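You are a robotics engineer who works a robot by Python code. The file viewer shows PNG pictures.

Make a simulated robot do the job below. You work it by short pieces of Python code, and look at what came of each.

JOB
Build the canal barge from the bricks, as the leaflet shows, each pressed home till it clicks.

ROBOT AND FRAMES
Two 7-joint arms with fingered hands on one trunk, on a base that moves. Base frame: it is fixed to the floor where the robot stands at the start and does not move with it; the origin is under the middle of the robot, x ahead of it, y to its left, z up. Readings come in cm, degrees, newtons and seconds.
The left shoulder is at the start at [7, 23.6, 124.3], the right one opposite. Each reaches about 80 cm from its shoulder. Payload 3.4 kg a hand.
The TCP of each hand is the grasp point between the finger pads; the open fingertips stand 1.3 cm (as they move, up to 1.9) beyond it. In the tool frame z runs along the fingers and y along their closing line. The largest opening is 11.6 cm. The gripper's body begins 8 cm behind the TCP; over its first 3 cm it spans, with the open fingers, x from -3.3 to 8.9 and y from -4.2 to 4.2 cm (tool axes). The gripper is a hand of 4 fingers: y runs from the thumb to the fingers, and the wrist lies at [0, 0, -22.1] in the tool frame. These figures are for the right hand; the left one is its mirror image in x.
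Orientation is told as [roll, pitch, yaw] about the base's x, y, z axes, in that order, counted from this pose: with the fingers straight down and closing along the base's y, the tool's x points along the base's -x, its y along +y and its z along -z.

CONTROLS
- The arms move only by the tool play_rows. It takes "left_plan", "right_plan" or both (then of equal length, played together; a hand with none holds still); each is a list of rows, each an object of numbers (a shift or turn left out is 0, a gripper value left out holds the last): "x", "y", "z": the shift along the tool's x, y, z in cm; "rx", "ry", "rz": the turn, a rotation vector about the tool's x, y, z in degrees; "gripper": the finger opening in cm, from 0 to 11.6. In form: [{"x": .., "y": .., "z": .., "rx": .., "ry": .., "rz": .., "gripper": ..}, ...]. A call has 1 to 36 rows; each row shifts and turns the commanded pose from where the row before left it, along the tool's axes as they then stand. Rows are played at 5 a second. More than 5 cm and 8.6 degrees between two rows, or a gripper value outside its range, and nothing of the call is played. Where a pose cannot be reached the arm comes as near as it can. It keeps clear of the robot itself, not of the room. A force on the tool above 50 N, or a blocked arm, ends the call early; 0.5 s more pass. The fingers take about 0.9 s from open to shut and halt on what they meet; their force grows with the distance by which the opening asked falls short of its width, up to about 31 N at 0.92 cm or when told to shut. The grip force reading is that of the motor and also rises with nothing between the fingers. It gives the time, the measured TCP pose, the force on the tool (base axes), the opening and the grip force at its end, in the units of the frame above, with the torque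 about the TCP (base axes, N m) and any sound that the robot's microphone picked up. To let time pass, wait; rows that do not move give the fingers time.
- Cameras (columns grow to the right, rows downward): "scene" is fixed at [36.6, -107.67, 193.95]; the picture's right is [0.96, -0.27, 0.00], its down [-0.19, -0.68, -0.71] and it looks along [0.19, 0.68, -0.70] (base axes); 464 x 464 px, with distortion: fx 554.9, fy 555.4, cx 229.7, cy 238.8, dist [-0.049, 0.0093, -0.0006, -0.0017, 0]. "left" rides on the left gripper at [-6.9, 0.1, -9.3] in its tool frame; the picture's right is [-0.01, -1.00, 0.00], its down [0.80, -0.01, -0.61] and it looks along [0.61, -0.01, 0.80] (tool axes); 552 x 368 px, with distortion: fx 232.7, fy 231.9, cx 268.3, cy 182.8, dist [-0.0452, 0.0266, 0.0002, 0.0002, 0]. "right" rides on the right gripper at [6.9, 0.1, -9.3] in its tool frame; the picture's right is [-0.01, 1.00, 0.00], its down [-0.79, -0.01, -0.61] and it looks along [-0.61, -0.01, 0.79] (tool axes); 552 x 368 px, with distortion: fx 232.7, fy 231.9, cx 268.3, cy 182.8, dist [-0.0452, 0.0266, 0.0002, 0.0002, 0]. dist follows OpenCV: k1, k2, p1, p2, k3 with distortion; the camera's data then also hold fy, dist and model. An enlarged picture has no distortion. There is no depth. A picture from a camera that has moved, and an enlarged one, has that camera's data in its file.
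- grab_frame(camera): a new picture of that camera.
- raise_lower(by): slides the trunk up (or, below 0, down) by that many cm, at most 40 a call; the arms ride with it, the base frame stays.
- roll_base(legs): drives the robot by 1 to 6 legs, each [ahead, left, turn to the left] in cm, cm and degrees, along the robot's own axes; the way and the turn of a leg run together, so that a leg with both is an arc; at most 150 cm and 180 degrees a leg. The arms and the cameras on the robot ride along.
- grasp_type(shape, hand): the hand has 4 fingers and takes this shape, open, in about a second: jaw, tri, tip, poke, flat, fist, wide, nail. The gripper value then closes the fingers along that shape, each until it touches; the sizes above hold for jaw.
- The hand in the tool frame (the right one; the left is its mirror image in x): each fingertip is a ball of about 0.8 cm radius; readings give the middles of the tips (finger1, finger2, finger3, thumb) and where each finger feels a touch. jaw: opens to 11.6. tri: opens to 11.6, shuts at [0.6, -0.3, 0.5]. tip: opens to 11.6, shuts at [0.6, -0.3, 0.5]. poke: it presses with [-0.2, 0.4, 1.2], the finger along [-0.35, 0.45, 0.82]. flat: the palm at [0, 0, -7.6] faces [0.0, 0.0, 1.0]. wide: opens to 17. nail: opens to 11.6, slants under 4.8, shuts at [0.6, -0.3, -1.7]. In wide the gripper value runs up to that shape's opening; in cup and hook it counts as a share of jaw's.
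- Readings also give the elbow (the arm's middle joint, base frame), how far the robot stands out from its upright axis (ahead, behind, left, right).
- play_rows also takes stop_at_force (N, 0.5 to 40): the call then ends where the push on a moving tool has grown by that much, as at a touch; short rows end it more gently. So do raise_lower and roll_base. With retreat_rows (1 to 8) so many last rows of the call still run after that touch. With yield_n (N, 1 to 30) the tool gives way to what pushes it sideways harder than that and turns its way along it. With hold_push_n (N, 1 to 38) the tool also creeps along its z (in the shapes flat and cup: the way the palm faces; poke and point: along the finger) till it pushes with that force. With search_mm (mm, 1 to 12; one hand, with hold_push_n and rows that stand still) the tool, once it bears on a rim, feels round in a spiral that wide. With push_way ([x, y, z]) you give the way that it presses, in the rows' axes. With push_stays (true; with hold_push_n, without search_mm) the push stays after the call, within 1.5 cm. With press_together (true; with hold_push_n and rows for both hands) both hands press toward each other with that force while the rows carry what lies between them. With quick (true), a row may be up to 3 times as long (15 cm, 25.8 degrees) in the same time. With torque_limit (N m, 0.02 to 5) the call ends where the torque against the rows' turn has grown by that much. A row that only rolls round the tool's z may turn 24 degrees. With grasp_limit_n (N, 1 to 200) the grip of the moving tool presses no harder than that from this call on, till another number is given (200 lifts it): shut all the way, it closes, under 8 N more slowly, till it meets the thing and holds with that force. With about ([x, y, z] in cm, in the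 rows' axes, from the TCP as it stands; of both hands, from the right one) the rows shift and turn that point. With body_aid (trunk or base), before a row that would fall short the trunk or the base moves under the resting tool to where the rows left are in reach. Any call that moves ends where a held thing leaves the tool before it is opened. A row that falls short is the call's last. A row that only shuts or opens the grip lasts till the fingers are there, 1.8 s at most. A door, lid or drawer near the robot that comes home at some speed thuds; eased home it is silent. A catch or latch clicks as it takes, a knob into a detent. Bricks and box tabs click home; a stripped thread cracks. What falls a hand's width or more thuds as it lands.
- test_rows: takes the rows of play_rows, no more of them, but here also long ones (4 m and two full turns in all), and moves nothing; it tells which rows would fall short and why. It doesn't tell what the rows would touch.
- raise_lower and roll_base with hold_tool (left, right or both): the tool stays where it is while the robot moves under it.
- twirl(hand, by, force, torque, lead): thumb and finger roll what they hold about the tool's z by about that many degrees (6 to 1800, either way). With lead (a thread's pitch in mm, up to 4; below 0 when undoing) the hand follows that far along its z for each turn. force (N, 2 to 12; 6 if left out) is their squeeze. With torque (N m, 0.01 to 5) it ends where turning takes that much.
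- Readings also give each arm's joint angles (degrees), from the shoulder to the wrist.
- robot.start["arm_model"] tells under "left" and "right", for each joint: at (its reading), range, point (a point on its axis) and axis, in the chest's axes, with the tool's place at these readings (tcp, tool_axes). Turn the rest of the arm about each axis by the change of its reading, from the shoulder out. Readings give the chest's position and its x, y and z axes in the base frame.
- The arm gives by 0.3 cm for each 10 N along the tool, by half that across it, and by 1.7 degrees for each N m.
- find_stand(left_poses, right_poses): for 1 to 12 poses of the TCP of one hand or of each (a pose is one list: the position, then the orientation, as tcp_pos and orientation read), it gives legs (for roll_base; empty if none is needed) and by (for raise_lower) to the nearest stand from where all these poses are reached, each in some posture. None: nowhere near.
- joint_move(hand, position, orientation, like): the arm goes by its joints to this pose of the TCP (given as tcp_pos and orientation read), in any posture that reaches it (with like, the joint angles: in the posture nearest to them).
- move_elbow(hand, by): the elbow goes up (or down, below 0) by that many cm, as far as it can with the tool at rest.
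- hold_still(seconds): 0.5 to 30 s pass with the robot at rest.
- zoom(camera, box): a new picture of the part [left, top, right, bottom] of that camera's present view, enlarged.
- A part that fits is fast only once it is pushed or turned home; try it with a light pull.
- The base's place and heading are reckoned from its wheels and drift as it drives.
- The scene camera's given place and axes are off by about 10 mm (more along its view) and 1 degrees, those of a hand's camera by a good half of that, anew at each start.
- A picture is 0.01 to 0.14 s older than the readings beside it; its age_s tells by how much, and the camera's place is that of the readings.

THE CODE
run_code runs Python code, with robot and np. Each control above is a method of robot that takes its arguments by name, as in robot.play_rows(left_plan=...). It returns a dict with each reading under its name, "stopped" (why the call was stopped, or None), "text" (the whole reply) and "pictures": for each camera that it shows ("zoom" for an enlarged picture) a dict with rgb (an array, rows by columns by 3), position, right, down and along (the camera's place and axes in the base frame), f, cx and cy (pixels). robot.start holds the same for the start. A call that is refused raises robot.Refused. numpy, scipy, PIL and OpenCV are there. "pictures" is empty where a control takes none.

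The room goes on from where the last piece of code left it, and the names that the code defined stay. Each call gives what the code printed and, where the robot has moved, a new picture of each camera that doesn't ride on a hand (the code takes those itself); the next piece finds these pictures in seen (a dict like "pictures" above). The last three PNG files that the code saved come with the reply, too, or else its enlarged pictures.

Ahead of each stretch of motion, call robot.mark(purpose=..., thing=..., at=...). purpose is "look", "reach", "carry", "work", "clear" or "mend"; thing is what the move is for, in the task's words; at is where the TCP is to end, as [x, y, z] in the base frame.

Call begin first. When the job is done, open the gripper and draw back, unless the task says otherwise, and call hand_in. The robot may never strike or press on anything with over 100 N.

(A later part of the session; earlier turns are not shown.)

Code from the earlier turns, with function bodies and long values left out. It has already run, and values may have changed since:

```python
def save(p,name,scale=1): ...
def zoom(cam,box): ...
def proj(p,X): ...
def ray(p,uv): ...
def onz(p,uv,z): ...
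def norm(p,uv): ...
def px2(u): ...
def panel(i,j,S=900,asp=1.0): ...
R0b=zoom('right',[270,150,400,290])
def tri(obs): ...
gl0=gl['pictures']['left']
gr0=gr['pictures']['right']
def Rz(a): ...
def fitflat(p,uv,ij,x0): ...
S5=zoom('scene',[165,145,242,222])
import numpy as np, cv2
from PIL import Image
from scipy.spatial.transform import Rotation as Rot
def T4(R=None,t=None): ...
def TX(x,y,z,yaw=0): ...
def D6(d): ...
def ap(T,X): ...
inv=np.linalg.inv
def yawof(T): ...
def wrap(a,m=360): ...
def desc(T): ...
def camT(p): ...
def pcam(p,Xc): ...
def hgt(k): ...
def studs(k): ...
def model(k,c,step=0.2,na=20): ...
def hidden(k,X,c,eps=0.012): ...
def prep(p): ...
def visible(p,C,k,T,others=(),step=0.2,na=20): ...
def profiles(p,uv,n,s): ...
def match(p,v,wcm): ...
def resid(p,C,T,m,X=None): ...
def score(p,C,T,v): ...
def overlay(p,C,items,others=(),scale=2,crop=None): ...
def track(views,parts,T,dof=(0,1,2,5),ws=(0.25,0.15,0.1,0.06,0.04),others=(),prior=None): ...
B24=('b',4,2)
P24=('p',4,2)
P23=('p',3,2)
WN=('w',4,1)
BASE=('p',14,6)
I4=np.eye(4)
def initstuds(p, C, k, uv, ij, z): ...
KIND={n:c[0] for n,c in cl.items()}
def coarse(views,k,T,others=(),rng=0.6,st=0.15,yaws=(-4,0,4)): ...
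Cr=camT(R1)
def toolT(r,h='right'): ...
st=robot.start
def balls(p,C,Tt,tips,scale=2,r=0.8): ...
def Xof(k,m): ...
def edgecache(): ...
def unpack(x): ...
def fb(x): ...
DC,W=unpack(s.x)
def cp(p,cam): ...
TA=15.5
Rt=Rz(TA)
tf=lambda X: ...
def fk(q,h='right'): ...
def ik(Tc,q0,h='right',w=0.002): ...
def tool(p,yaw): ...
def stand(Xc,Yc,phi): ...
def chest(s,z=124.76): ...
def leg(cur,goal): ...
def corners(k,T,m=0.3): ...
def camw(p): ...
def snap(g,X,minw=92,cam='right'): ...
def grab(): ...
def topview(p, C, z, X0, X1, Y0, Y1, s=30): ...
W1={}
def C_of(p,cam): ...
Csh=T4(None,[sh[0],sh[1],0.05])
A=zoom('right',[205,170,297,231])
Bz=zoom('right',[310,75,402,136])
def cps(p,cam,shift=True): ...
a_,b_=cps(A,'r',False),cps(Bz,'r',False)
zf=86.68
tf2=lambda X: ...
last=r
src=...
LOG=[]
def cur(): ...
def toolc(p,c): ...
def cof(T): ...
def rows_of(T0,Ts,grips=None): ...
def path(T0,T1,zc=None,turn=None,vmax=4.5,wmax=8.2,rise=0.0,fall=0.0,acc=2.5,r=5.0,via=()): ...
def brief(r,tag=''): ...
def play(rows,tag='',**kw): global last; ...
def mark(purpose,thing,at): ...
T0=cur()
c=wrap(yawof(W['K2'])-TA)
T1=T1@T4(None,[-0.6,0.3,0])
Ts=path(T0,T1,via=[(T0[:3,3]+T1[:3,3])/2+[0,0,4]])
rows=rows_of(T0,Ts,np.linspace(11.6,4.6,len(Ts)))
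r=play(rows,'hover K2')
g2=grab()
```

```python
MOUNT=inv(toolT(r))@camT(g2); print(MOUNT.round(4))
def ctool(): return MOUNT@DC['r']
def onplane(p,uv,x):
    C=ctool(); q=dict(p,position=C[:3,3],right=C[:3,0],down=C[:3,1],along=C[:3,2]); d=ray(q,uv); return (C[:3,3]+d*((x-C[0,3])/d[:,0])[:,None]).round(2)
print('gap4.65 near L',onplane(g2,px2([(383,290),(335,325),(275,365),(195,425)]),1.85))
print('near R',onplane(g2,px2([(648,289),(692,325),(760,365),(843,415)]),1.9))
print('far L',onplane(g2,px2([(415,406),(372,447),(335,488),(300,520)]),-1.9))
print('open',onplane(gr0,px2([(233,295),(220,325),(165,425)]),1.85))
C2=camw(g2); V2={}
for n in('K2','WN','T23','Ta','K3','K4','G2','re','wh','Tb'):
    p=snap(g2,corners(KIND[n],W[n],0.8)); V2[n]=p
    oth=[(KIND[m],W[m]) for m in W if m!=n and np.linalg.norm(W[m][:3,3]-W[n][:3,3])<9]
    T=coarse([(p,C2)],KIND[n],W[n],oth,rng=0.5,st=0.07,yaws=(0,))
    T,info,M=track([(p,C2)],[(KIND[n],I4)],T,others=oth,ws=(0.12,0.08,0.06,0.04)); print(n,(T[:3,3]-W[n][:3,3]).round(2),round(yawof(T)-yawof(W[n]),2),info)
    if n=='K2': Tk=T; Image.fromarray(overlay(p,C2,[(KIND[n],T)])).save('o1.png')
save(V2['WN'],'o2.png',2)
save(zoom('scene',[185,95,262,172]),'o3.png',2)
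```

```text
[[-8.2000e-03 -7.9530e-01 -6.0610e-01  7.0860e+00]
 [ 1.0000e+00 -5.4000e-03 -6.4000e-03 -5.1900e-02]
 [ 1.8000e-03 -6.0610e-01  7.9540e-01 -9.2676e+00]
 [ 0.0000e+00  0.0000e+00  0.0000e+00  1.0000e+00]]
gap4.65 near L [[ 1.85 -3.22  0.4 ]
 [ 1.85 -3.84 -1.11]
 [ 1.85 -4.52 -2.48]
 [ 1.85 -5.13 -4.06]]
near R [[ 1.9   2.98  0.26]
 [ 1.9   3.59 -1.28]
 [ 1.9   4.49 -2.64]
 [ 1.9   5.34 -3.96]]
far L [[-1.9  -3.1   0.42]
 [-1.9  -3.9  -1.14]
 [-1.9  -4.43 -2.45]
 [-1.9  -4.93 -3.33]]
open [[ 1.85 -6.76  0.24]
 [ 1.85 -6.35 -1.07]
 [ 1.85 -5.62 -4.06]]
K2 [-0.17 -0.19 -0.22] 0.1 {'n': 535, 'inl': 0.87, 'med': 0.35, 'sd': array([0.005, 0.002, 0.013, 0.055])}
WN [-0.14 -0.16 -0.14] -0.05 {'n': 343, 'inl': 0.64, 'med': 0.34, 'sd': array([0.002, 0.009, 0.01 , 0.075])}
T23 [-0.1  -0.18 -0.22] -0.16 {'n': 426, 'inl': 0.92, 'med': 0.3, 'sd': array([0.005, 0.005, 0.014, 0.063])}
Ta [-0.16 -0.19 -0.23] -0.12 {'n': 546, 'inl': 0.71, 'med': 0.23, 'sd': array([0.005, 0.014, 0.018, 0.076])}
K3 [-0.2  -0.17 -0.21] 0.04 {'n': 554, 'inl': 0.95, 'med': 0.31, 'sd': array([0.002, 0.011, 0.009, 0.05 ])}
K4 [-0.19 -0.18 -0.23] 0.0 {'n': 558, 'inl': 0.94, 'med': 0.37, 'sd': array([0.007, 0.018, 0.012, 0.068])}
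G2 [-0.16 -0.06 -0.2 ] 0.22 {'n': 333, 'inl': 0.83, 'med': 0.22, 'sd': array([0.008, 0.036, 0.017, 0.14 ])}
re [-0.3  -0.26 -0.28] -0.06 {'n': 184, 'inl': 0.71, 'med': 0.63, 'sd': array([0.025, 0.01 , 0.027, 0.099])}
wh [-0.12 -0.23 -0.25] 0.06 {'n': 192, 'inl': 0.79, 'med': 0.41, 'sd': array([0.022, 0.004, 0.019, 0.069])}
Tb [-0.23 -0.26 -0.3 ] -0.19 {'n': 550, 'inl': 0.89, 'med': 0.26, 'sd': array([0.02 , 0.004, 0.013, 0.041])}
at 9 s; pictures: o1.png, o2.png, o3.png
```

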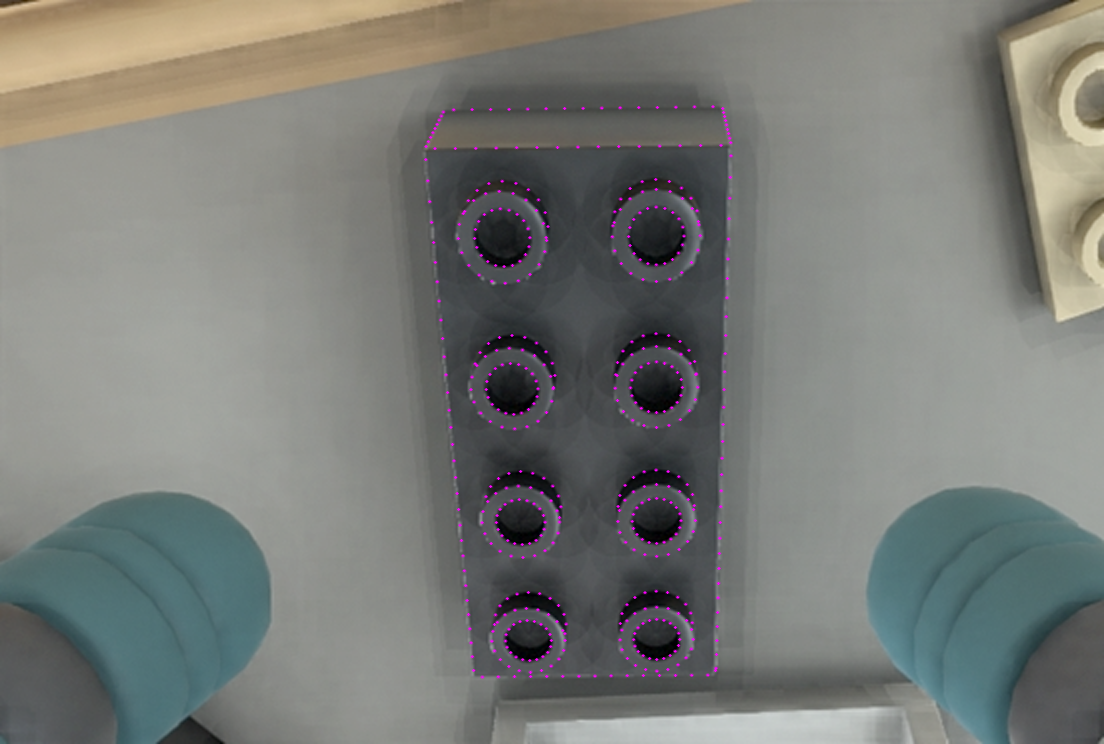

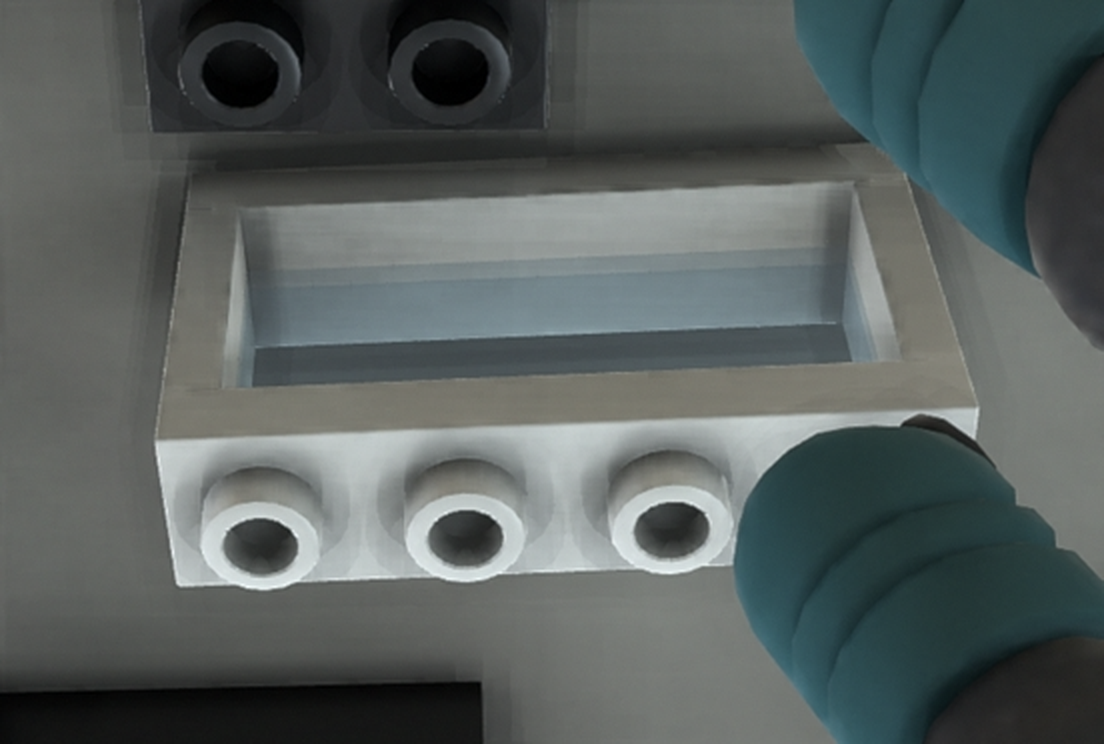

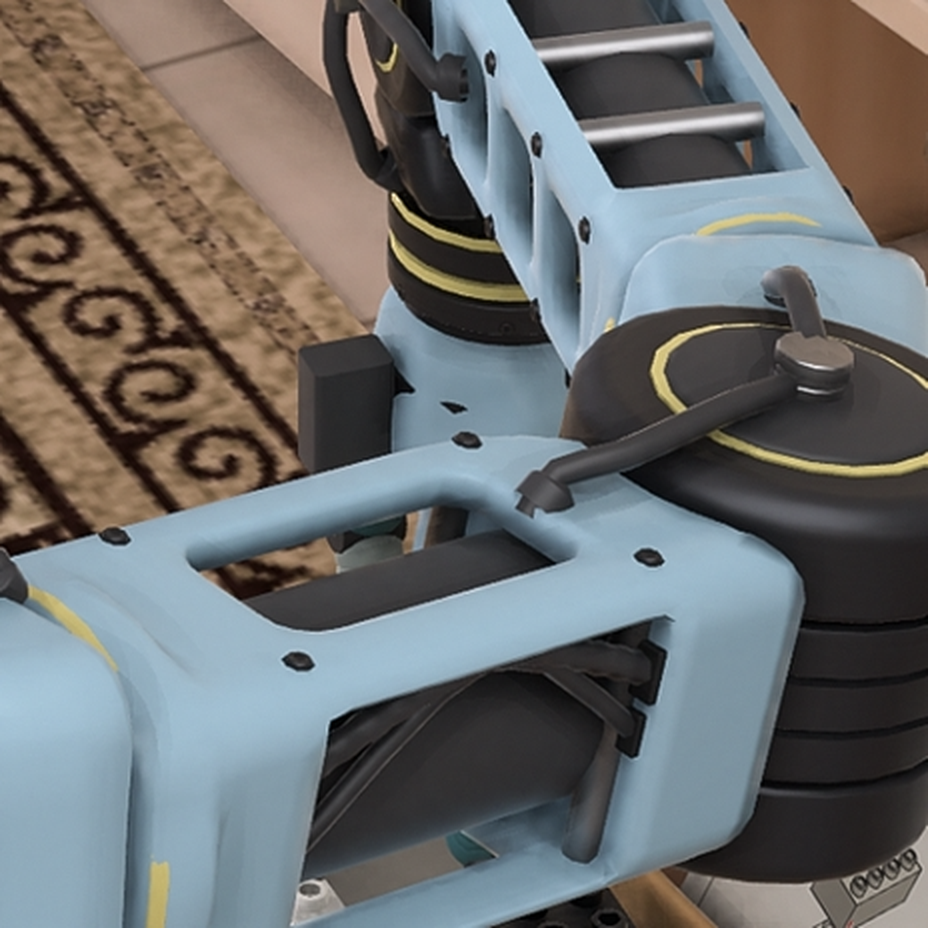

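```python
MS=[inv(toolT(st))@Cr,MOUNT]
MN=T4(Rot.from_matrix([m[:3,:3] for m in MS]).mean().as_matrix(),[6.95,0.07,-9.33])
def ctool(): return MN@DC['r']
def toolv(C): return C@inv(ctool())      # tool pose that goes with a camera pose
def line(T0,T1,vmax=3.0,acc=2.0): return path(T0,T1,vmax=vmax,acc=acc)
Tv=toolv(C2); print(desc(Tv),desc(inv(Tv)@Tk))
Tg=tool(Tk[:3,3]+[0,0,1.45+0.45],yawof(Tk)+180); 
Tg[:3,:3]=Rz(wrap(yawof(Tg)-yawof(Tv)))@Tv[:3,:3]
rows=rows_of(Tv,line(Tv,Tg)); print(rows)
play(rows,'down')
r=play([{'gripper':2.15}],'close'); print(r['text'])
g3=grab(); C3=camw(g3); p=snap(g3,corners(B24,Tk,1.5))
T,info,M=track([(p,C3)],[(B24,I4)],coarse([(p,C3)],B24,Tk,rng=0.4,st=0.05,yaws=(0,)),dof=range(6),ws=(0.12,0.08,0.05,0.03)); print(desc(inv(toolv(C3))@T),desc(T),info)
Image.fromarray(overlay(p,C3,[(B24,T)])).save('o1.png'); save(g3,'h.png',2)
```

```text
pos [75.5   28.756 94.73 ] yaw 5.85 tilt [0.07 0.15] pos [0.41  0.014 8.264] yaw -0.16 tilt [ 0.08 -0.15]
[{'x': 0.0257, 'y': 0.0006, 'z': 0.3961, 'rx': 0.0, 'ry': -0.0, 'rz': -0.0102}, {'x': 0.1131, 'y': 0.0025, 'z': 1.7464, 'rx': 0.0001, 'ry': -0.0001, 'rz': -0.0448}, {'x': 0.1374, 'y': 0.0031, 'z': 2.1212, 'rx': 0.0001, 'ry': -0.0001, 'rz': -0.0545}, {'x': 0.1118, 'y': 0.0026, 'z': 1.7252, 'rx': 0.0001, 'ry': -0.0001, 'rz': -0.0443}, {'x': 0.0243, 'y': 0.0006, 'z': 0.3749, 'rx': 0.0, 'ry': -0.0, 'rz': -0.0096}]
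down t 10.5 stopped None | tcp [75.91, 28.74, 88.64] [-0.1, 0.1, -174.2] F [0.1, 0.4, 0.2] Tq [-0.03, 0.02, 0.03] gap 4.65 grip 0.0 q [69, 39, -81, 61, -103, 79, -10]
     {"right joints allow a turn about the tool's z of": [180.0, -160.0]}
close t 11.9 stopped None | tcp [75.98, 28.66, 89.34] [-0.3, 0.4, -174.3] F [2.6, 0.6, 7.9] Tq [-0.05, 0.19, -0.05] gap 1.53 grip 4.3 q [70, 39, -80, 61, -103, 80, -10]
     {'right_mean force': [1.01, -0.4, 8.52], "right joints allow a turn about the tool's z of": [180.0, -160.0]}
time_s: 11.9
left_tcp_pos: [33.22, 47.51, 113.14]
left_orientation: [0.1, -0.1, 63.2]
left_contact_force: [0.3, -0.6, 0.5]
left_mean force: [-0.14, 0.31, -0.29]
left_wrist_torque: [0.0, 0.02, -0.01]
left_finger_gap: 11.58
left_grip_force: 0.1
left_shape: jaw
left_fingertips: [[-1.94, 6.6, 0.48], [1.94, 6.65, 0.47], [1.91, -6.52, 0.47], [-1.9, -6.54, 0.59]]
left_joint angles: [101.3, 30.8, -90.3, 73.5, -81.7, 98.0, -46.7]
left_elbow: [5.67, 36.17, 129.68]
right_tcp_pos: [75.98, 28.66, 89.34]
right_orientation: [-0.3, 0.4, -174.3]
right_contact_force: [2.6, 0.6, 7.9]
right_mean force: [1.01, -0.4, 8.52]
right_wrist_torque: [-0.05, 0.19, -0.05]
right_finger_gap: 1.53
right_grip_force: 4.3
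right_shape: tip
right_fingertips: [[1.96, 0.46, -0.09], [-1.85, 0.59, -0.05], [-1.93, -0.64, 0.0], [1.8, -0.76, 0.09]]
right_joint angles: [69.7, 38.9, -80.5, 61.1, -102.8, 79.6, -10.4]
right_elbow: [70.0, 0.32, 117.33]
right joints allow a turn about the tool's z of: [180.0, -160.0]
trunk travel left (down, up): [-75.4, 18.6]
robot x, y, heading: [22.69, -7.71, 63.1]
stands out: [63.7, 26.5, 40.6, 46.1]
chest position: [23.16, -9.18, 125.07]
chest axes: [[0.4517, 0.8921, 0.0083], [-0.8921, 0.4517, 0.0088], [0.004, -0.0114, 0.9999]]
pos [-0.358  0.339  2.942] yaw -0.65 tilt [ 0.47 -1.78] pos [75.698 28.313 86.504] yaw 6.30 tilt [-0.1   1.55] {'n': 531, 'inl': 0.2, 'med': 0.86, 'sd': array([0.022, 0.023, 0.025, 0.592, 0.3  , 0.193])}
at 12 s; pictures: scene, o1.png, h.png
```

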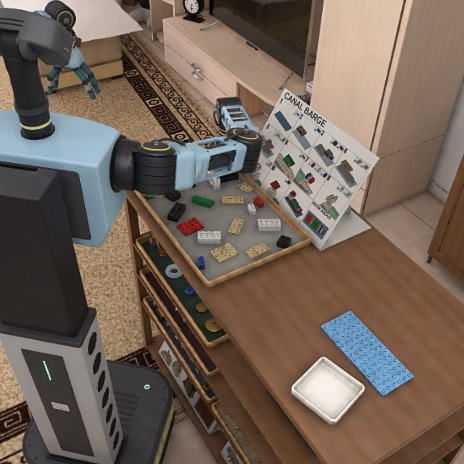

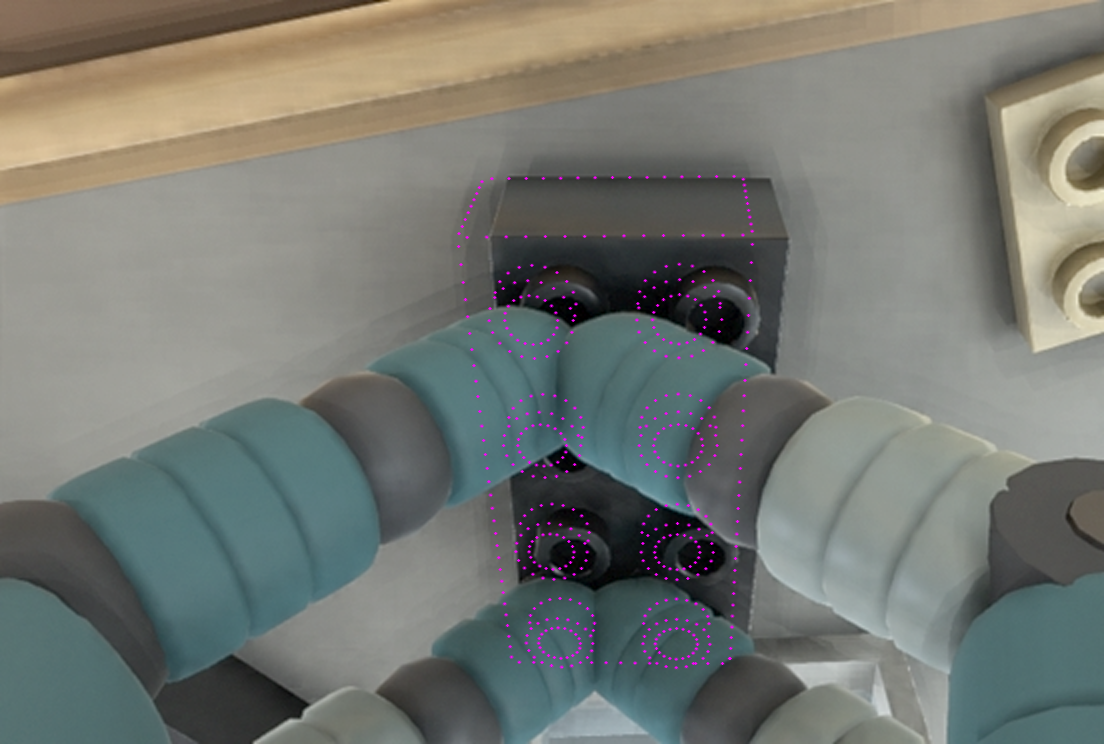

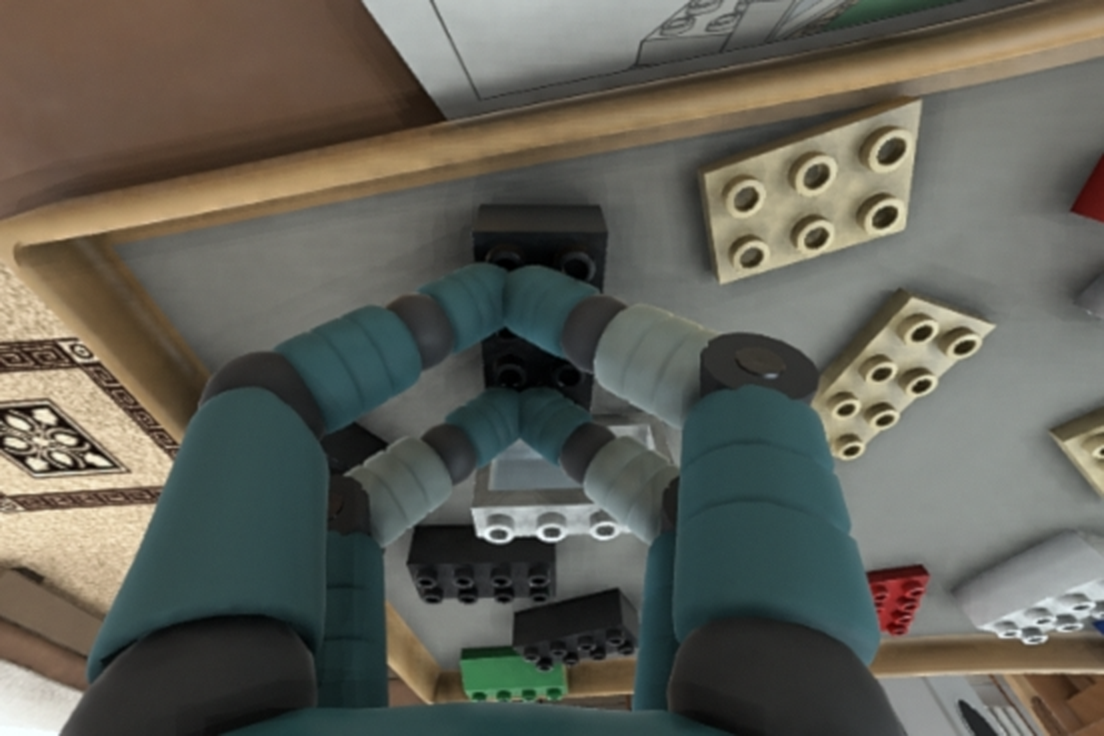

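```python
def fingermask(p):
    im=np.asarray(p['rgb']).astype(np.float32); im=cv2.GaussianBlur(im,(0,0),1.5); R,G_,B=im[...,0],im[...,1],im[...,2]
    teal=(G_>1.22*R+2)&(B>1.22*R+2)&(B<1.17*G_)
    return cv2.dilate(teal.astype(np.uint8),np.ones((9,9),np.uint8))>0
Wv={}
for n in('K2','WN','T23','Ta','K3','K4'):
    Wv[n]=W[n].copy(); Wv[n][:3,3]+=[-0.16,-0.18,-0.22]
vs=[(snap(g3,corners(KIND[n],Wv[n],0.8)),C3) for n in('T23','Ta','K3','K4')]
def multistart(views,parts,T,dof,rng=0.3,st=0.15,zs=(0,),others=(),ws=(0.15,0.1,0.06,0.04),top=3):
    vs=[(p,C,L,visible(p,C,k,T@L,list(others)+[(k2,T@L2) for j,(k2,L2) in enumerate(parts) if j!=i],step=0.3,na=12)) for p,C in views for i,(k,L) in enumerate(parts)]
    vs=[a for a in vs if len(a[3]['X'])>20]; g=np.arange(-rng,rng+1e-6,st); c=[]
    for z in zs:
        for x in g:
            for y in g:
                T2=T@TX(x,y,z); c.append((sum(score(p,C,T2@L,v)*len(v['X']) for p,C,L,v in vs),T2))
    c.sort(key=lambda a:-a[0]); res=[track(views,parts,T2,dof=dof,ws=ws,others=others) for s,T2 in c[:top]]
    return max(res,key=lambda a:a[1].get('inl',0))
Tc_=Wv['K2']; parts=[(KIND[n],inv(Tc_)@Wv[n]) for n in('T23','Ta','K3','K4')]
T,info,M=multistart(vs,parts,Tc_,range(6),rng=0.5,st=0.1,zs=(-0.3,0,0.3)); print('K2 by its neighbours, in tool:',desc(inv(toolv(C3))@T),info)
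p['_mask']=fingermask(p)
T2,info,M=multistart([(p,C3)],[(B24,I4)],T,(0,1,5),rng=0.3,st=0.06); print(desc(inv(toolv(C3))@T2),info)
print(desc(toolv(C3)),(inv(toolT(last))@camT(g3))[:3,3])
Image.fromarray(overlay(p,C3,[(B24,T2)])).save('o1.png')
```

```text
K2 by its neighbours, in tool: pos [-0.045 -0.024  2.694] yaw -0.28 tilt [0.23 0.01] {'n': 2397, 'inl': 0.69, 'med': 0.57, 'sd': array([0.002, 0.002, 0.003, 0.012, 0.008, 0.009])}
pos [-0.255  0.181  2.693] yaw 0.96 tilt [0.23 0.01] {'n': 201, 'inl': 0.4, 'med': 0.46, 'sd': array([0.005, 0.008, 0.203])}
pos [76.001 28.671 89.45 ] yaw 5.64 tilt [0.39 0.27] [ 6.9696717   0.05675046 -9.44199956]
at 12 s; pictures: o1.png
```

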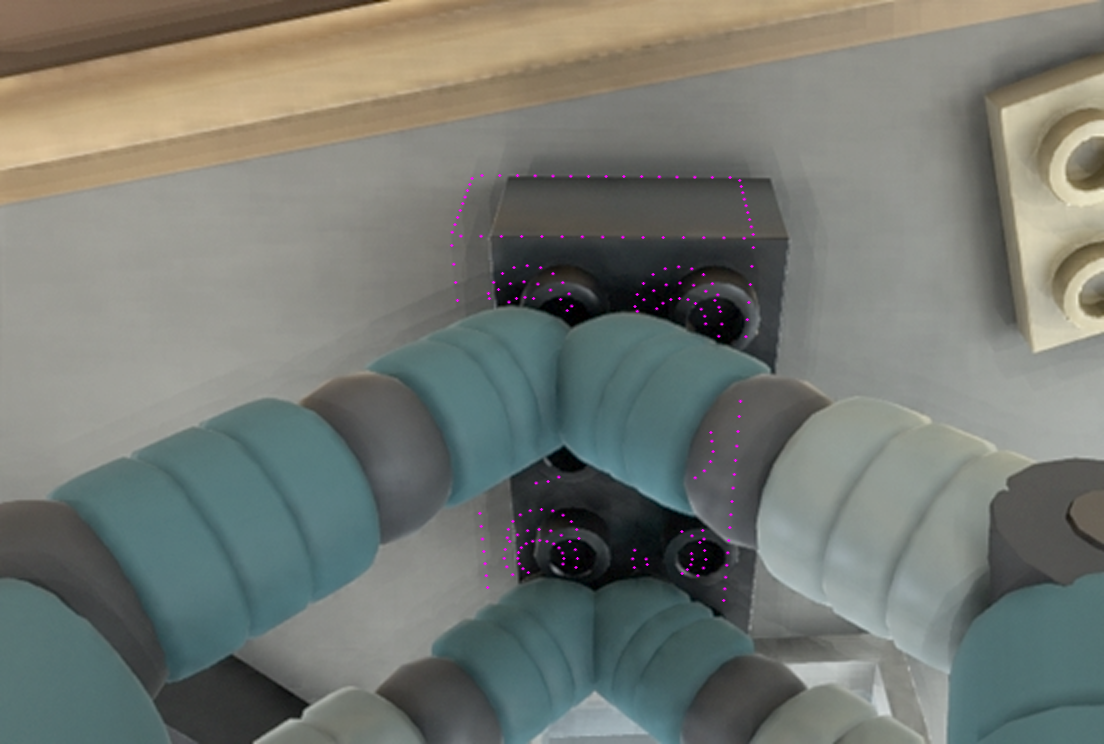

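```python
mark('mend','black 2x4 brick',np.array(last['right_tcp_pos'])+[0,0,-1.2])
r=play([{'z':-0.9,'gripper':2.4},{'z':-0.6,'y':0.4,'gripper':4.8},{'gripper':4.8}],'reopen'); print(r['right_fingertips'])
g4=grab(); C4=camw(g4); print(desc(toolv(C4)),(inv(toolT(last))@camT(g4))[:3,3])
Tg_=T2@TX(0,0.35,0)
p=snap(g4,corners(B24,Tg_,1.2)); p['_mask']=fingermask(p)
Tk,info,M=multistart([(p,C4)],[(B24,I4)],Tg_,(0,1,2,5),rng=0.7,st=0.07,zs=(-0.2,0,0.2),top=5); print(desc(inv(toolv(C4))@Tk),desc(Tk),info)
Image.fromarray(overlay(p,C4,[(B24,Tk)])).save('o1.png')
```

```text
reopen t 12.8 stopped None | tcp [76.04, 28.54, 90.02] [-0.1, 0.3, -174.1] F [0.0, 0.0, 0.4] Tq [-0.02, 0.03, -0.02] gap 4.77 grip 0.0 q [70, 41, -80, 64, -103, 81, -10]
     {"right joints allow a turn about the tool's z of": [180.0, -160.0]}
[[1.94, 3.2, 0.41], [-1.91, 3.4, 0.34], [-1.95, -3.18, 0.47], [1.82, -3.23, 0.56]]
pos [75.925 28.445 90.048] yaw 6.03 tilt [0.09 0.15] [ 6.85850774  0.14453028 -9.33448352]
pos [-0.738  0.043  3.114] yaw 0.27 tilt [-0.09  0.1 ] pos [75.2   28.332 86.932] yaw 5.75 tilt [-0.17 -0.26] {'n': 529, 'inl': 0.15, 'med': 0.46, 'sd': array([0.051, 0.006, 0.053, 0.152])}
at 13 s; pictures: scene, o1.png
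```

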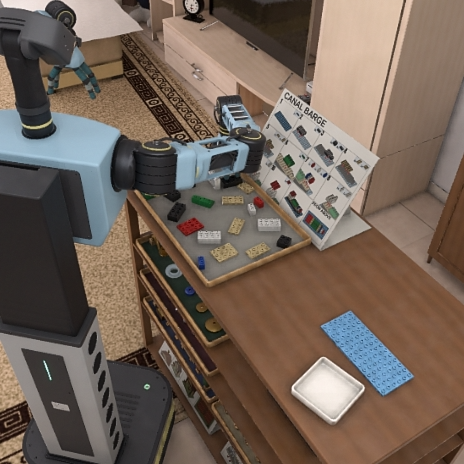

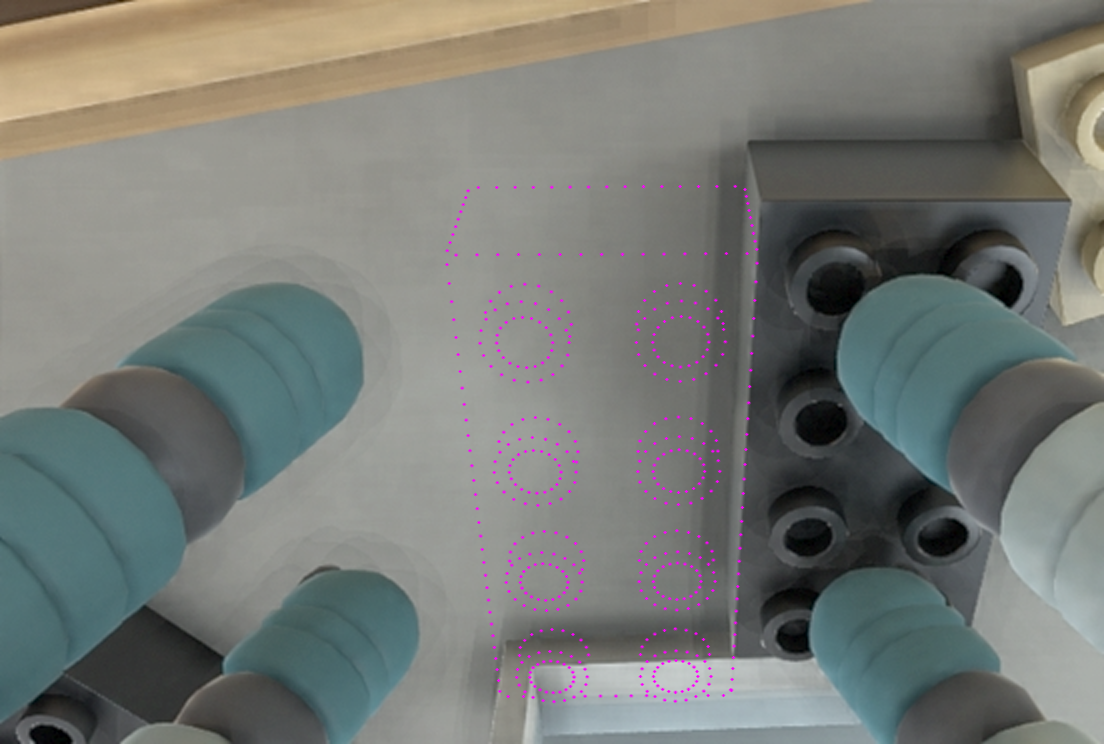

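```python
Tv=toolv(C4); Tg_=Tv@TX(0,3.3,3.4)@T4(np.diag([1.,-1,-1])); 
p=snap(g4,corners(B24,Tg_,1.2)); p['_mask']=fingermask(p)
Tk,info,M=multistart([(p,C4)],[(B24,I4)],Tg_,(0,1,2,5),rng=0.7,st=0.07,zs=(-0.2,0,0.2),top=5); print(desc(inv(Tv)@Tk),desc(Tk),info)
p2=snap(g4,corners(P23,Wv['T23'],1.2)); p2['_mask']=fingermask(p2)
T23_,info,M=multistart([(p2,C4)],[(P23,I4)],Wv['T23'],(0,1,2,5),rng=0.6,st=0.07,zs=(-0.2,0,0.2),top=5,others=[(B24,Tk)]); print(desc(inv(Tv)@T23_),desc(T23_),desc(Wv['T23']),info)
p3=snap(g4,corners(WN,Wv['WN'],1.0)); p3['_mask']=fingermask(p3)
Twn,info,M=multistart([(p3,C4)],[(WN,I4)],Wv['WN'],(0,1,2,5),rng=0.6,st=0.07,zs=(-0.2,0,0.2),top=5); print(desc(inv(Tv)@Twn),desc(Twn),desc(Wv['WN']),info)
for k,T in((B24,Tk),(P23,T23_),(WN,Twn),(P24,Wv['Ta'])): print(k,ap(inv(Tv)@T,[[x*k[1]*.8,y*k[2]*.8,0] for x in(-1,1) for y in(-1,1)])[:,:2].round(2).tolist())
Image.fromarray(overlay(g4,C4,[(B24,Tk),(P23,T23_),(WN,Twn)],scale=3)[:1000,500:1600]).save('o1.png')
```

```text
pos [-0.317  3.229  3.404] yaw 0.24 tilt [-0. -0.] pos [75.954 25.209 86.635] yaw 5.78 tilt [-0.09 -0.15] {'n': 398, 'inl': 0.77, 'med': 0.34, 'sd': array([0.007, 0.003, 0.012, 0.063])}
pos [3.056 7.291 3.443] yaw 70.43 tilt [ 0.1  -0.14] pos [79.735 21.524 86.592] yaw -64.41 tilt [0. 0.] pos [79.778 21.835 86.462] yaw -64.66 tilt [0. 0.] {'n': 409, 'inl': 0.94, 'med': 0.3, 'sd': array([0.006, 0.006, 0.012, 0.073])}
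pos [-5.51   1.434  3.341] yaw 87.34 tilt [ 0.1  -0.14] pos [70.602 26.449 86.693] yaw -81.32 tilt [0. 0.] pos [70.717 26.545 86.462] yaw -81.56 tilt [0. 0.] {'n': 316, 'inl': 0.83, 'med': 0.32, 'sd': array([0.002, 0.011, 0.008, 0.077])}
('b', 4, 2) [[-3.52, 4.82], [-3.51, 1.62], [2.88, 4.84], [2.89, 1.64]]
('p', 3, 2) [[0.74, 5.57], [3.76, 4.49], [2.35, 10.09], [5.37, 9.02]]
('w', 4, 1) [[-6.46, -1.73], [-4.86, -1.8], [-6.16, 4.67], [-4.56, 4.59]]
('p', 4, 2) [[-6.59, 11.87], [-5.57, 8.84], [-0.53, 13.92], [0.5, 10.88]]
at 13 s; pictures: o1.png
```

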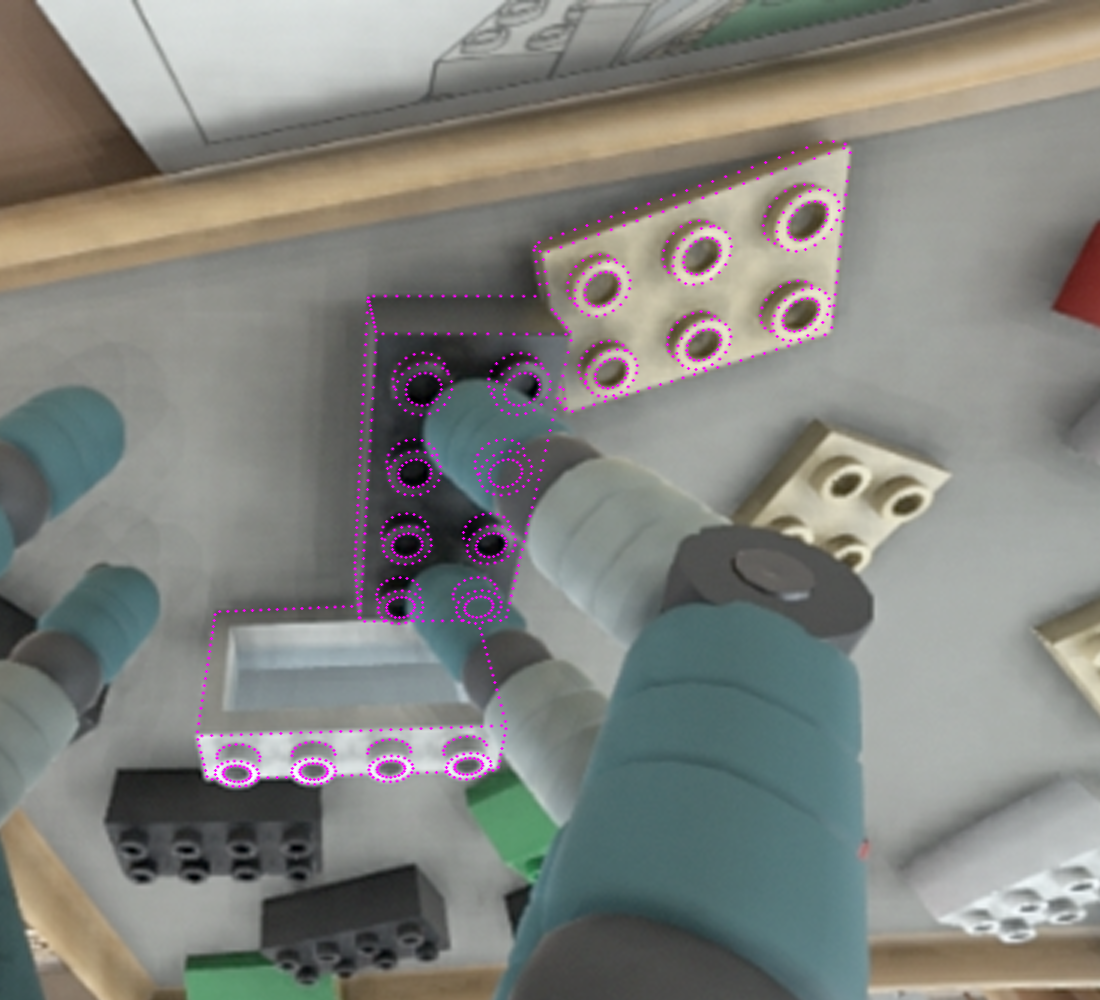

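```python
mark('mend','black 2x4 brick',ap(Tv,[-0.3,1.0,-0.8]))
rows=[{'z':0.12,'y':-0.2},{'y':-0.9},{'y':-0.9},{'y':-0.3},{'z':-0.6},{'z':-0.7},{'y':1.2,'x':-0.1},{'y':1.5,'x':-0.15},{'y':0.6,'x':-0.05,'z':0.2}]
r=play(rows,'slide back'); print(r['right_fingertips'])
g4=grab(); C4=camw(g4); Tv=toolv(C4); print(desc(Tv),(inv(toolT(last))@camT(g4))[:3,3])
Tg_=Tv@TX(0,0.1,4.4)@T4(np.diag([1.,-1,-1])); 
p=snap(g4,corners(B24,Tg_,1.2)); p['_mask']=fingermask(p)
Tk,info,M=multistart([(p,C4)],[(B24,I4)],Tg_,(0,1,2,5),rng=0.8,st=0.08,zs=(-0.2,0,0.2),top=5); print(desc(inv(Tv)@Tk),desc(Tk),info)
Image.fromarray(overlay(p,C4,[(B24,Tk)])).save('o1.png')
```

```text
slide back t 15.1 stopped None | tcp [75.66, 27.46, 90.86] [-0.2, 0.3, -174.1] F [-0.7, 0.3, 0.6] Tq [-0.01, -0.03, 0.01] gap 4.78 grip 0.0 q [70, 44, -80, 69, -102, 82, -8]
     {"right joints allow a turn about the tool's z of": [180.0, -160.0]}
[[1.94, 3.2, 0.41], [-1.88, 3.29, 0.41], [-1.95, -3.18, 0.47], [1.82, -3.23, 0.56]]
pos [75.58  27.395 90.847] yaw 5.97 tilt [0.18 0.05] [ 6.88235609  0.09061145 -9.30446475]
pos [-0.142  0.745  4.236] yaw -1.61 tilt [ 0. -0.] pos [75.53  26.643 86.611] yaw 7.57 tilt [-0.18 -0.05] {'n': 529, 'inl': 0.91, 'med': 0.34, 'sd': array([0.006, 0.002, 0.01 , 0.059])}
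at 15 s; pictures: scene, o1.png
```

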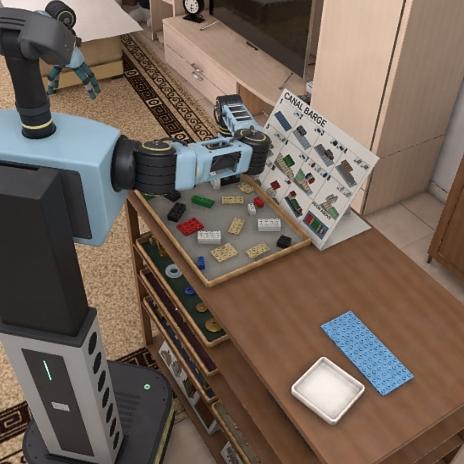

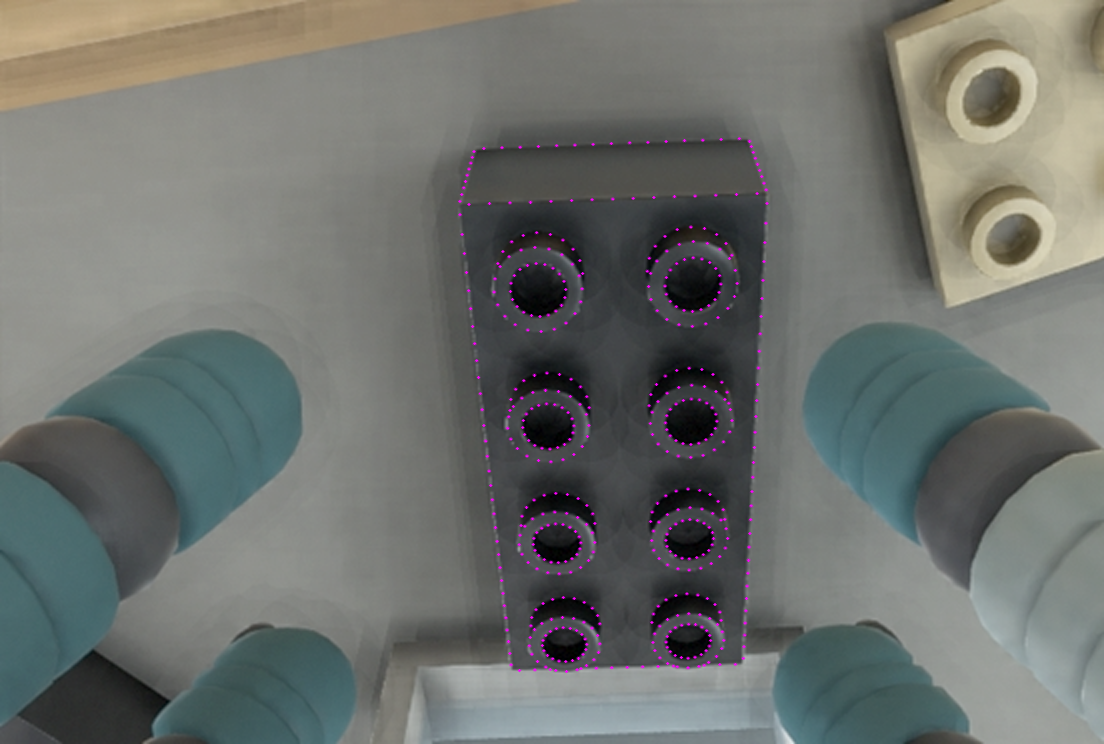

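```python
mark('reach','black 2x4 brick',Tk[:3,3]+[0,0,1.55])
rows=[{'z':0.3,'y':0.3,'x':-0.1,'rz':-0.8,'gripper':4.3},{'z':1.0,'y':0.22,'x':-0.05,'rz':-0.8},{'z':1.0},{'z':0.39}]
r=play(rows,'down'); print(r['right_fingertips'])
g4=grab(); C4=camw(g4); Tv=toolv(C4)
p=snap(g4,corners(B24,Tk,1.2)); p['_mask']=fingermask(p)
Tk,info,M=multistart([(p,C4)],[(B24,I4)],Tk,(0,1,2,5),rng=0.4,st=0.08,zs=(-0.2,0,0.2),top=3); Hh=inv(Tv)@Tk; print(desc(Hh),desc(Tk),info)
if 1.35<Hh[2,3]<1.7 and info['inl']>0.6:
    r=play([{'gripper':2.0}],'close',grasp_limit_n=10); print(r['right_fingertips'])
    g4=grab(); C4=camw(g4); Tv=toolv(C4)
    p=snap(g4,corners(B24,Tk,1.2)); p['_mask']=fingermask(p)
    Tk,info,M=multistart([(p,C4)],[(B24,I4)],Tk,range(6),rng=0.48,st=0.08,zs=(-0.2,0,0.2),top=3); Hh=inv(Tv)@Tk; print(desc(Hh),desc(Tk),info)
Image.fromarray(overlay(p,C4,[(B24,Tk)])).save('o1.png')
```

```text
down t 16.3 stopped None | tcp [75.74, 26.9, 88.04] [0.1, -0.2, -172.7] F [0.7, 0.0, -0.3] Tq [-0.03, -0.02, 0.0] gap 4.37 grip 0.1 q [68, 43, -81, 68, -103, 79, -10]
     {"right joints allow a turn about the tool's z of": [180.0, -160.0]}
[[1.93, 2.98, 0.44], [-1.88, 2.83, 0.41], [-1.99, -2.89, 0.42], [1.8, -3.03, 0.38]]
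pos [-0.035  0.18   1.651] yaw -0.18 tilt [-0.31  0.26] pos [75.578 26.67  86.405] yaw 7.52 tilt [-0.18 -0.05] {'n': 528, 'inl': 0.9, 'med': 0.36, 'sd': array([0.006, 0.002, 0.008, 0.057])}
close t 17.5 stopped None | tcp [75.62, 26.97, 88.36] [0.0, -0.1, -172.7] F [-0.2, 0.0, 0.8] Tq [-0.05, 0.04, 0.03] gap 2.47 grip 9.6 q [68, 43, -81, 67, -103, 79, -10]
     {'right_mean force': [-0.01, -0.17, 3.64], 'right_touch': [[1.97, 1.58, 0.37], [-1.91, 1.63, 0.44], [-1.89, -1.54, 0.4], [1.81, -1.44, 0.4]], "right joints allow a turn about the tool's z of": [180.0, -160.0]}
[[1.87, 1.92, 0.41], [-1.94, 1.86, 0.44], [-1.9, -1.86, 0.37], [1.76, -1.8, 0.41]]
pos [0.018 0.091 1.852] yaw 0.29 tilt [-0.01  0.42] pos [75.471 26.96  86.546] yaw 7.04 tilt [ 0.18 -0.34] {'n': 469, 'inl': 0.93, 'med': 0.34, 'sd': array([0.01 , 0.008, 0.01 , 0.197, 0.109, 0.068])}
at 17 s; pictures: scene, o1.png
```

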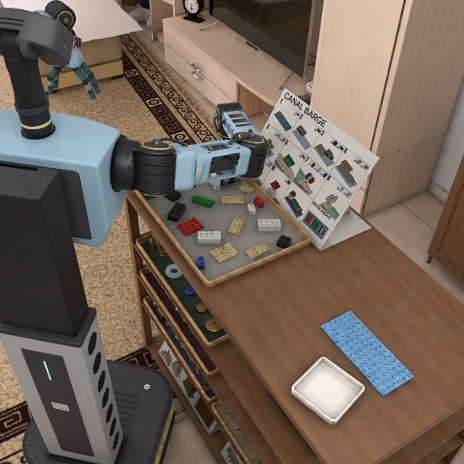

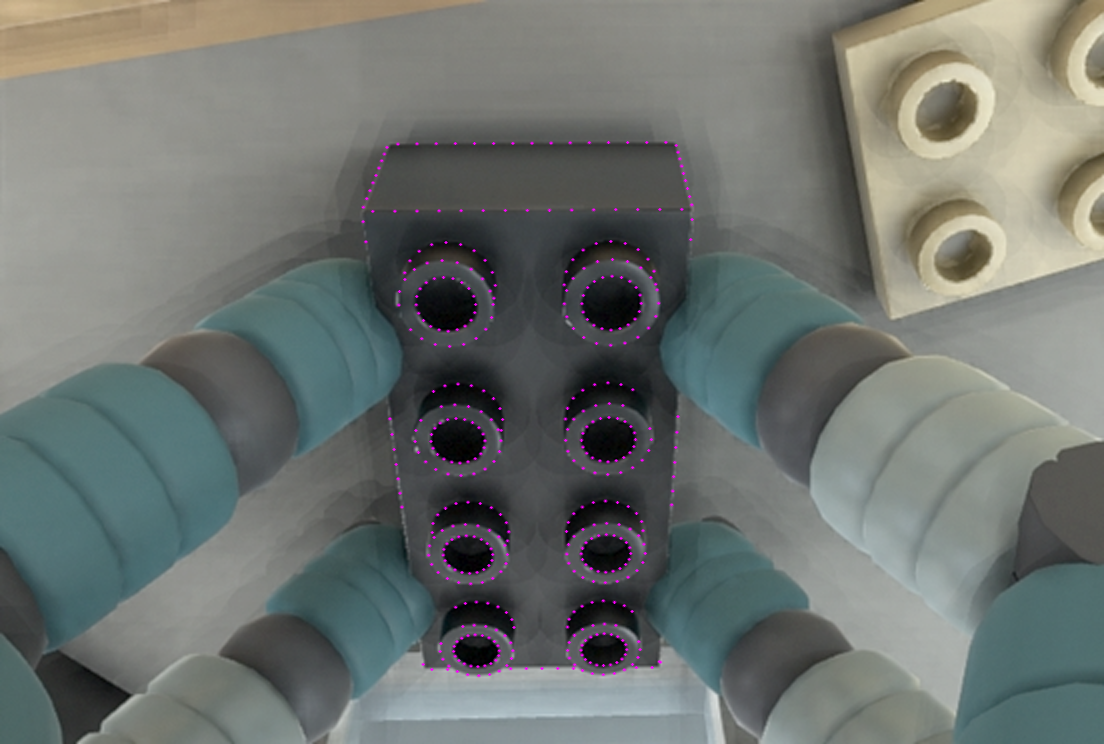

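```python
WB=W['base'].copy(); WB[2,3]=86.05
LV={0:0.64,1:2.56,2:3.2,3:5.12,4:7.04}
def slot(u,v,lv,yaw): return TX((u-7)*1.6,(v-3)*1.6,LV[lv],yaw)
def toolfor(Tp,Hh,cwant=None):
    "tool pose that puts the held piece (Hh: piece in tool) at Tp; of the two half turns the one nearest cwant"
    c=[Tp@TX(0,0,0,a)@inv(Hh) for a in(0,180)]
    return min(c,key=lambda T:abs(wrap(cof(T)-cwant)))
Hn=TX(*Hh[:3,3])@T4(np.diag([1.,-1,-1]))
T0=cur(); T1=toolfor(WB@slot(5,4,0,0)@TX(0,0,2.2),Hn,-90)
Ts=path(T0,T1,zc=96.5,rise=3.5,fall=0.5); rows=rows_of(T0,Ts); print(len(rows),robot.test_rows(right_plan=rows)['text'])
print(np.array([[*(T[:3,3]@Rt),cof(T)] for T in Ts]).round(1))
```

```text
21 every row is in reach
right fingertips at the last pose, as now bent (base frame): [[89.2, -42.6, 90.3], [88.1, -38.9, 90.3], [91.7, -37.9, 90.3], [92.7, -41.5, 90.3]]
[[ 80.1   5.8  88.7  -8.2]
 [ 80.1   5.8  90.4  -8.2]
 [ 80.1   5.5  93.   -8.5]
 [ 79.9   2.4  95.2 -12.2]
 [ 79.6  -1.9  96.1 -17.4]
 [ 79.4  -6.4  96.5 -22.7]
 [ 79.1 -10.8  96.5 -28. ]
 [ 78.9 -15.3  96.5 -33.3]
 [ 78.6 -19.7  96.5 -38.6]
 [ 78.4 -24.2  96.5 -43.9]
 [ 78.1 -28.6  96.5 -49.2]
 [ 77.8 -33.1  96.5 -54.6]
 [ 77.6 -37.6  96.5 -59.9]
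 [ 77.3 -42.   96.5 -65.2]
 [ 77.1 -46.5  96.5 -70.5]
 [ 76.8 -50.9  96.4 -75.8]
 [ 76.6 -55.4  96.  -81.1]
 [ 76.3 -59.7  95.  -86.2]
 [ 76.1 -62.5  92.7 -89.6]
 [ 76.1 -62.8  91.1 -90. ]
 [ 76.1 -62.8  90.7 -90. ]]
at 17 s; pictures: scene
```

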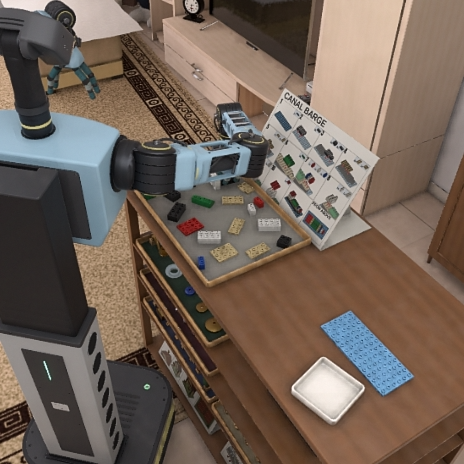

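```python
mark('carry','black 2x4 brick',T1[:3,3]-[0,0,2.2])
r=play(rows,'carry'); print(r['right_fingertips'],r['right_elbow'])
g5=grab(); C5=camw(g5); Tv=toolv(C5); print(desc(Tv),(inv(toolT(last))@camT(g5))[:3,3]); save(g5,'h.png',2)
p=snap(g5,corners(B24,Tv@Hh,0.8)); p['_mask']=fingermask(p)
Tk,info,M=multistart([(p,C5)],[(B24,I4)],Tv@Hh,range(6),rng=0.24,st=0.08,zs=(-0.2,0,0.2),top=3); Hh=inv(Tv)@Tk; print(desc(Hh),desc(Tk),info)
pb=snap(g5,corners(BASE,WB,0.8)); pb['_mask']=fingermask(pb)
Tb_,info,M=multistart([(pb,C5)],[(BASE,I4)],WB,range(6),rng=0.7,st=0.1,zs=(-0.2,0.2),top=3,others=[(B24,Tk)]); print(desc(Tb_),desc(WB),info)
Image.fromarray(overlay(pb,C5,[(BASE,Tb_),(B24,Tk)])).save('o1.png')
```

```text
carry t 22.7 stopped None | tcp [90.65, -40.15, 90.7] [-0.2, 0.2, 105.9] F [0.8, 0.2, 0.2] Tq [0.0, 0.0, -0.03] gap 2.29 grip 9.6 q [79, 123, -116, 64, -68, 61, -19]
     {'right_touch': [[1.93, 1.52, 0.41], [-1.85, 1.51, 0.34], [-1.96, -1.49, 0.34], [1.78, -1.53, 0.37]], "right joints allow a turn about the tool's z of": [220.0, -150.0]}
[[1.87, 1.92, 0.41], [-1.94, 1.86, 0.44], [-1.9, -1.73, 0.4], [1.76, -1.8, 0.41]] [62.7, -34.37, 126.5]
pos [ 90.656 -40.117  90.59 ] yaw -74.09 tilt [ 0.09 -0.06] [ 6.93871913  0.03244704 -9.20600478]
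pos [0.025 0.076 1.855] yaw -0.11 tilt [0.06 0.37] pos [ 90.593 -40.164  88.735] yaw -73.98 tilt [-0.43 -0.1 ] {'n': 426, 'inl': 0.93, 'med': 0.37, 'sd': array([0.009, 0.007, 0.009, 0.176, 0.103, 0.066])}
pos [ 89.236 -43.774  86.064] yaw -74.55 tilt [-0.07  0.04] pos [ 89.375 -43.728  86.05 ] yaw -74.48 tilt [0. 0.] {'n': 1438, 'inl': 0.8, 'med': 0.2, 'sd': array([0.004, 0.003, 0.011, 0.156, 0.09 , 0.039])}
at 23 s; pictures: scene, h.png, o1.png
```

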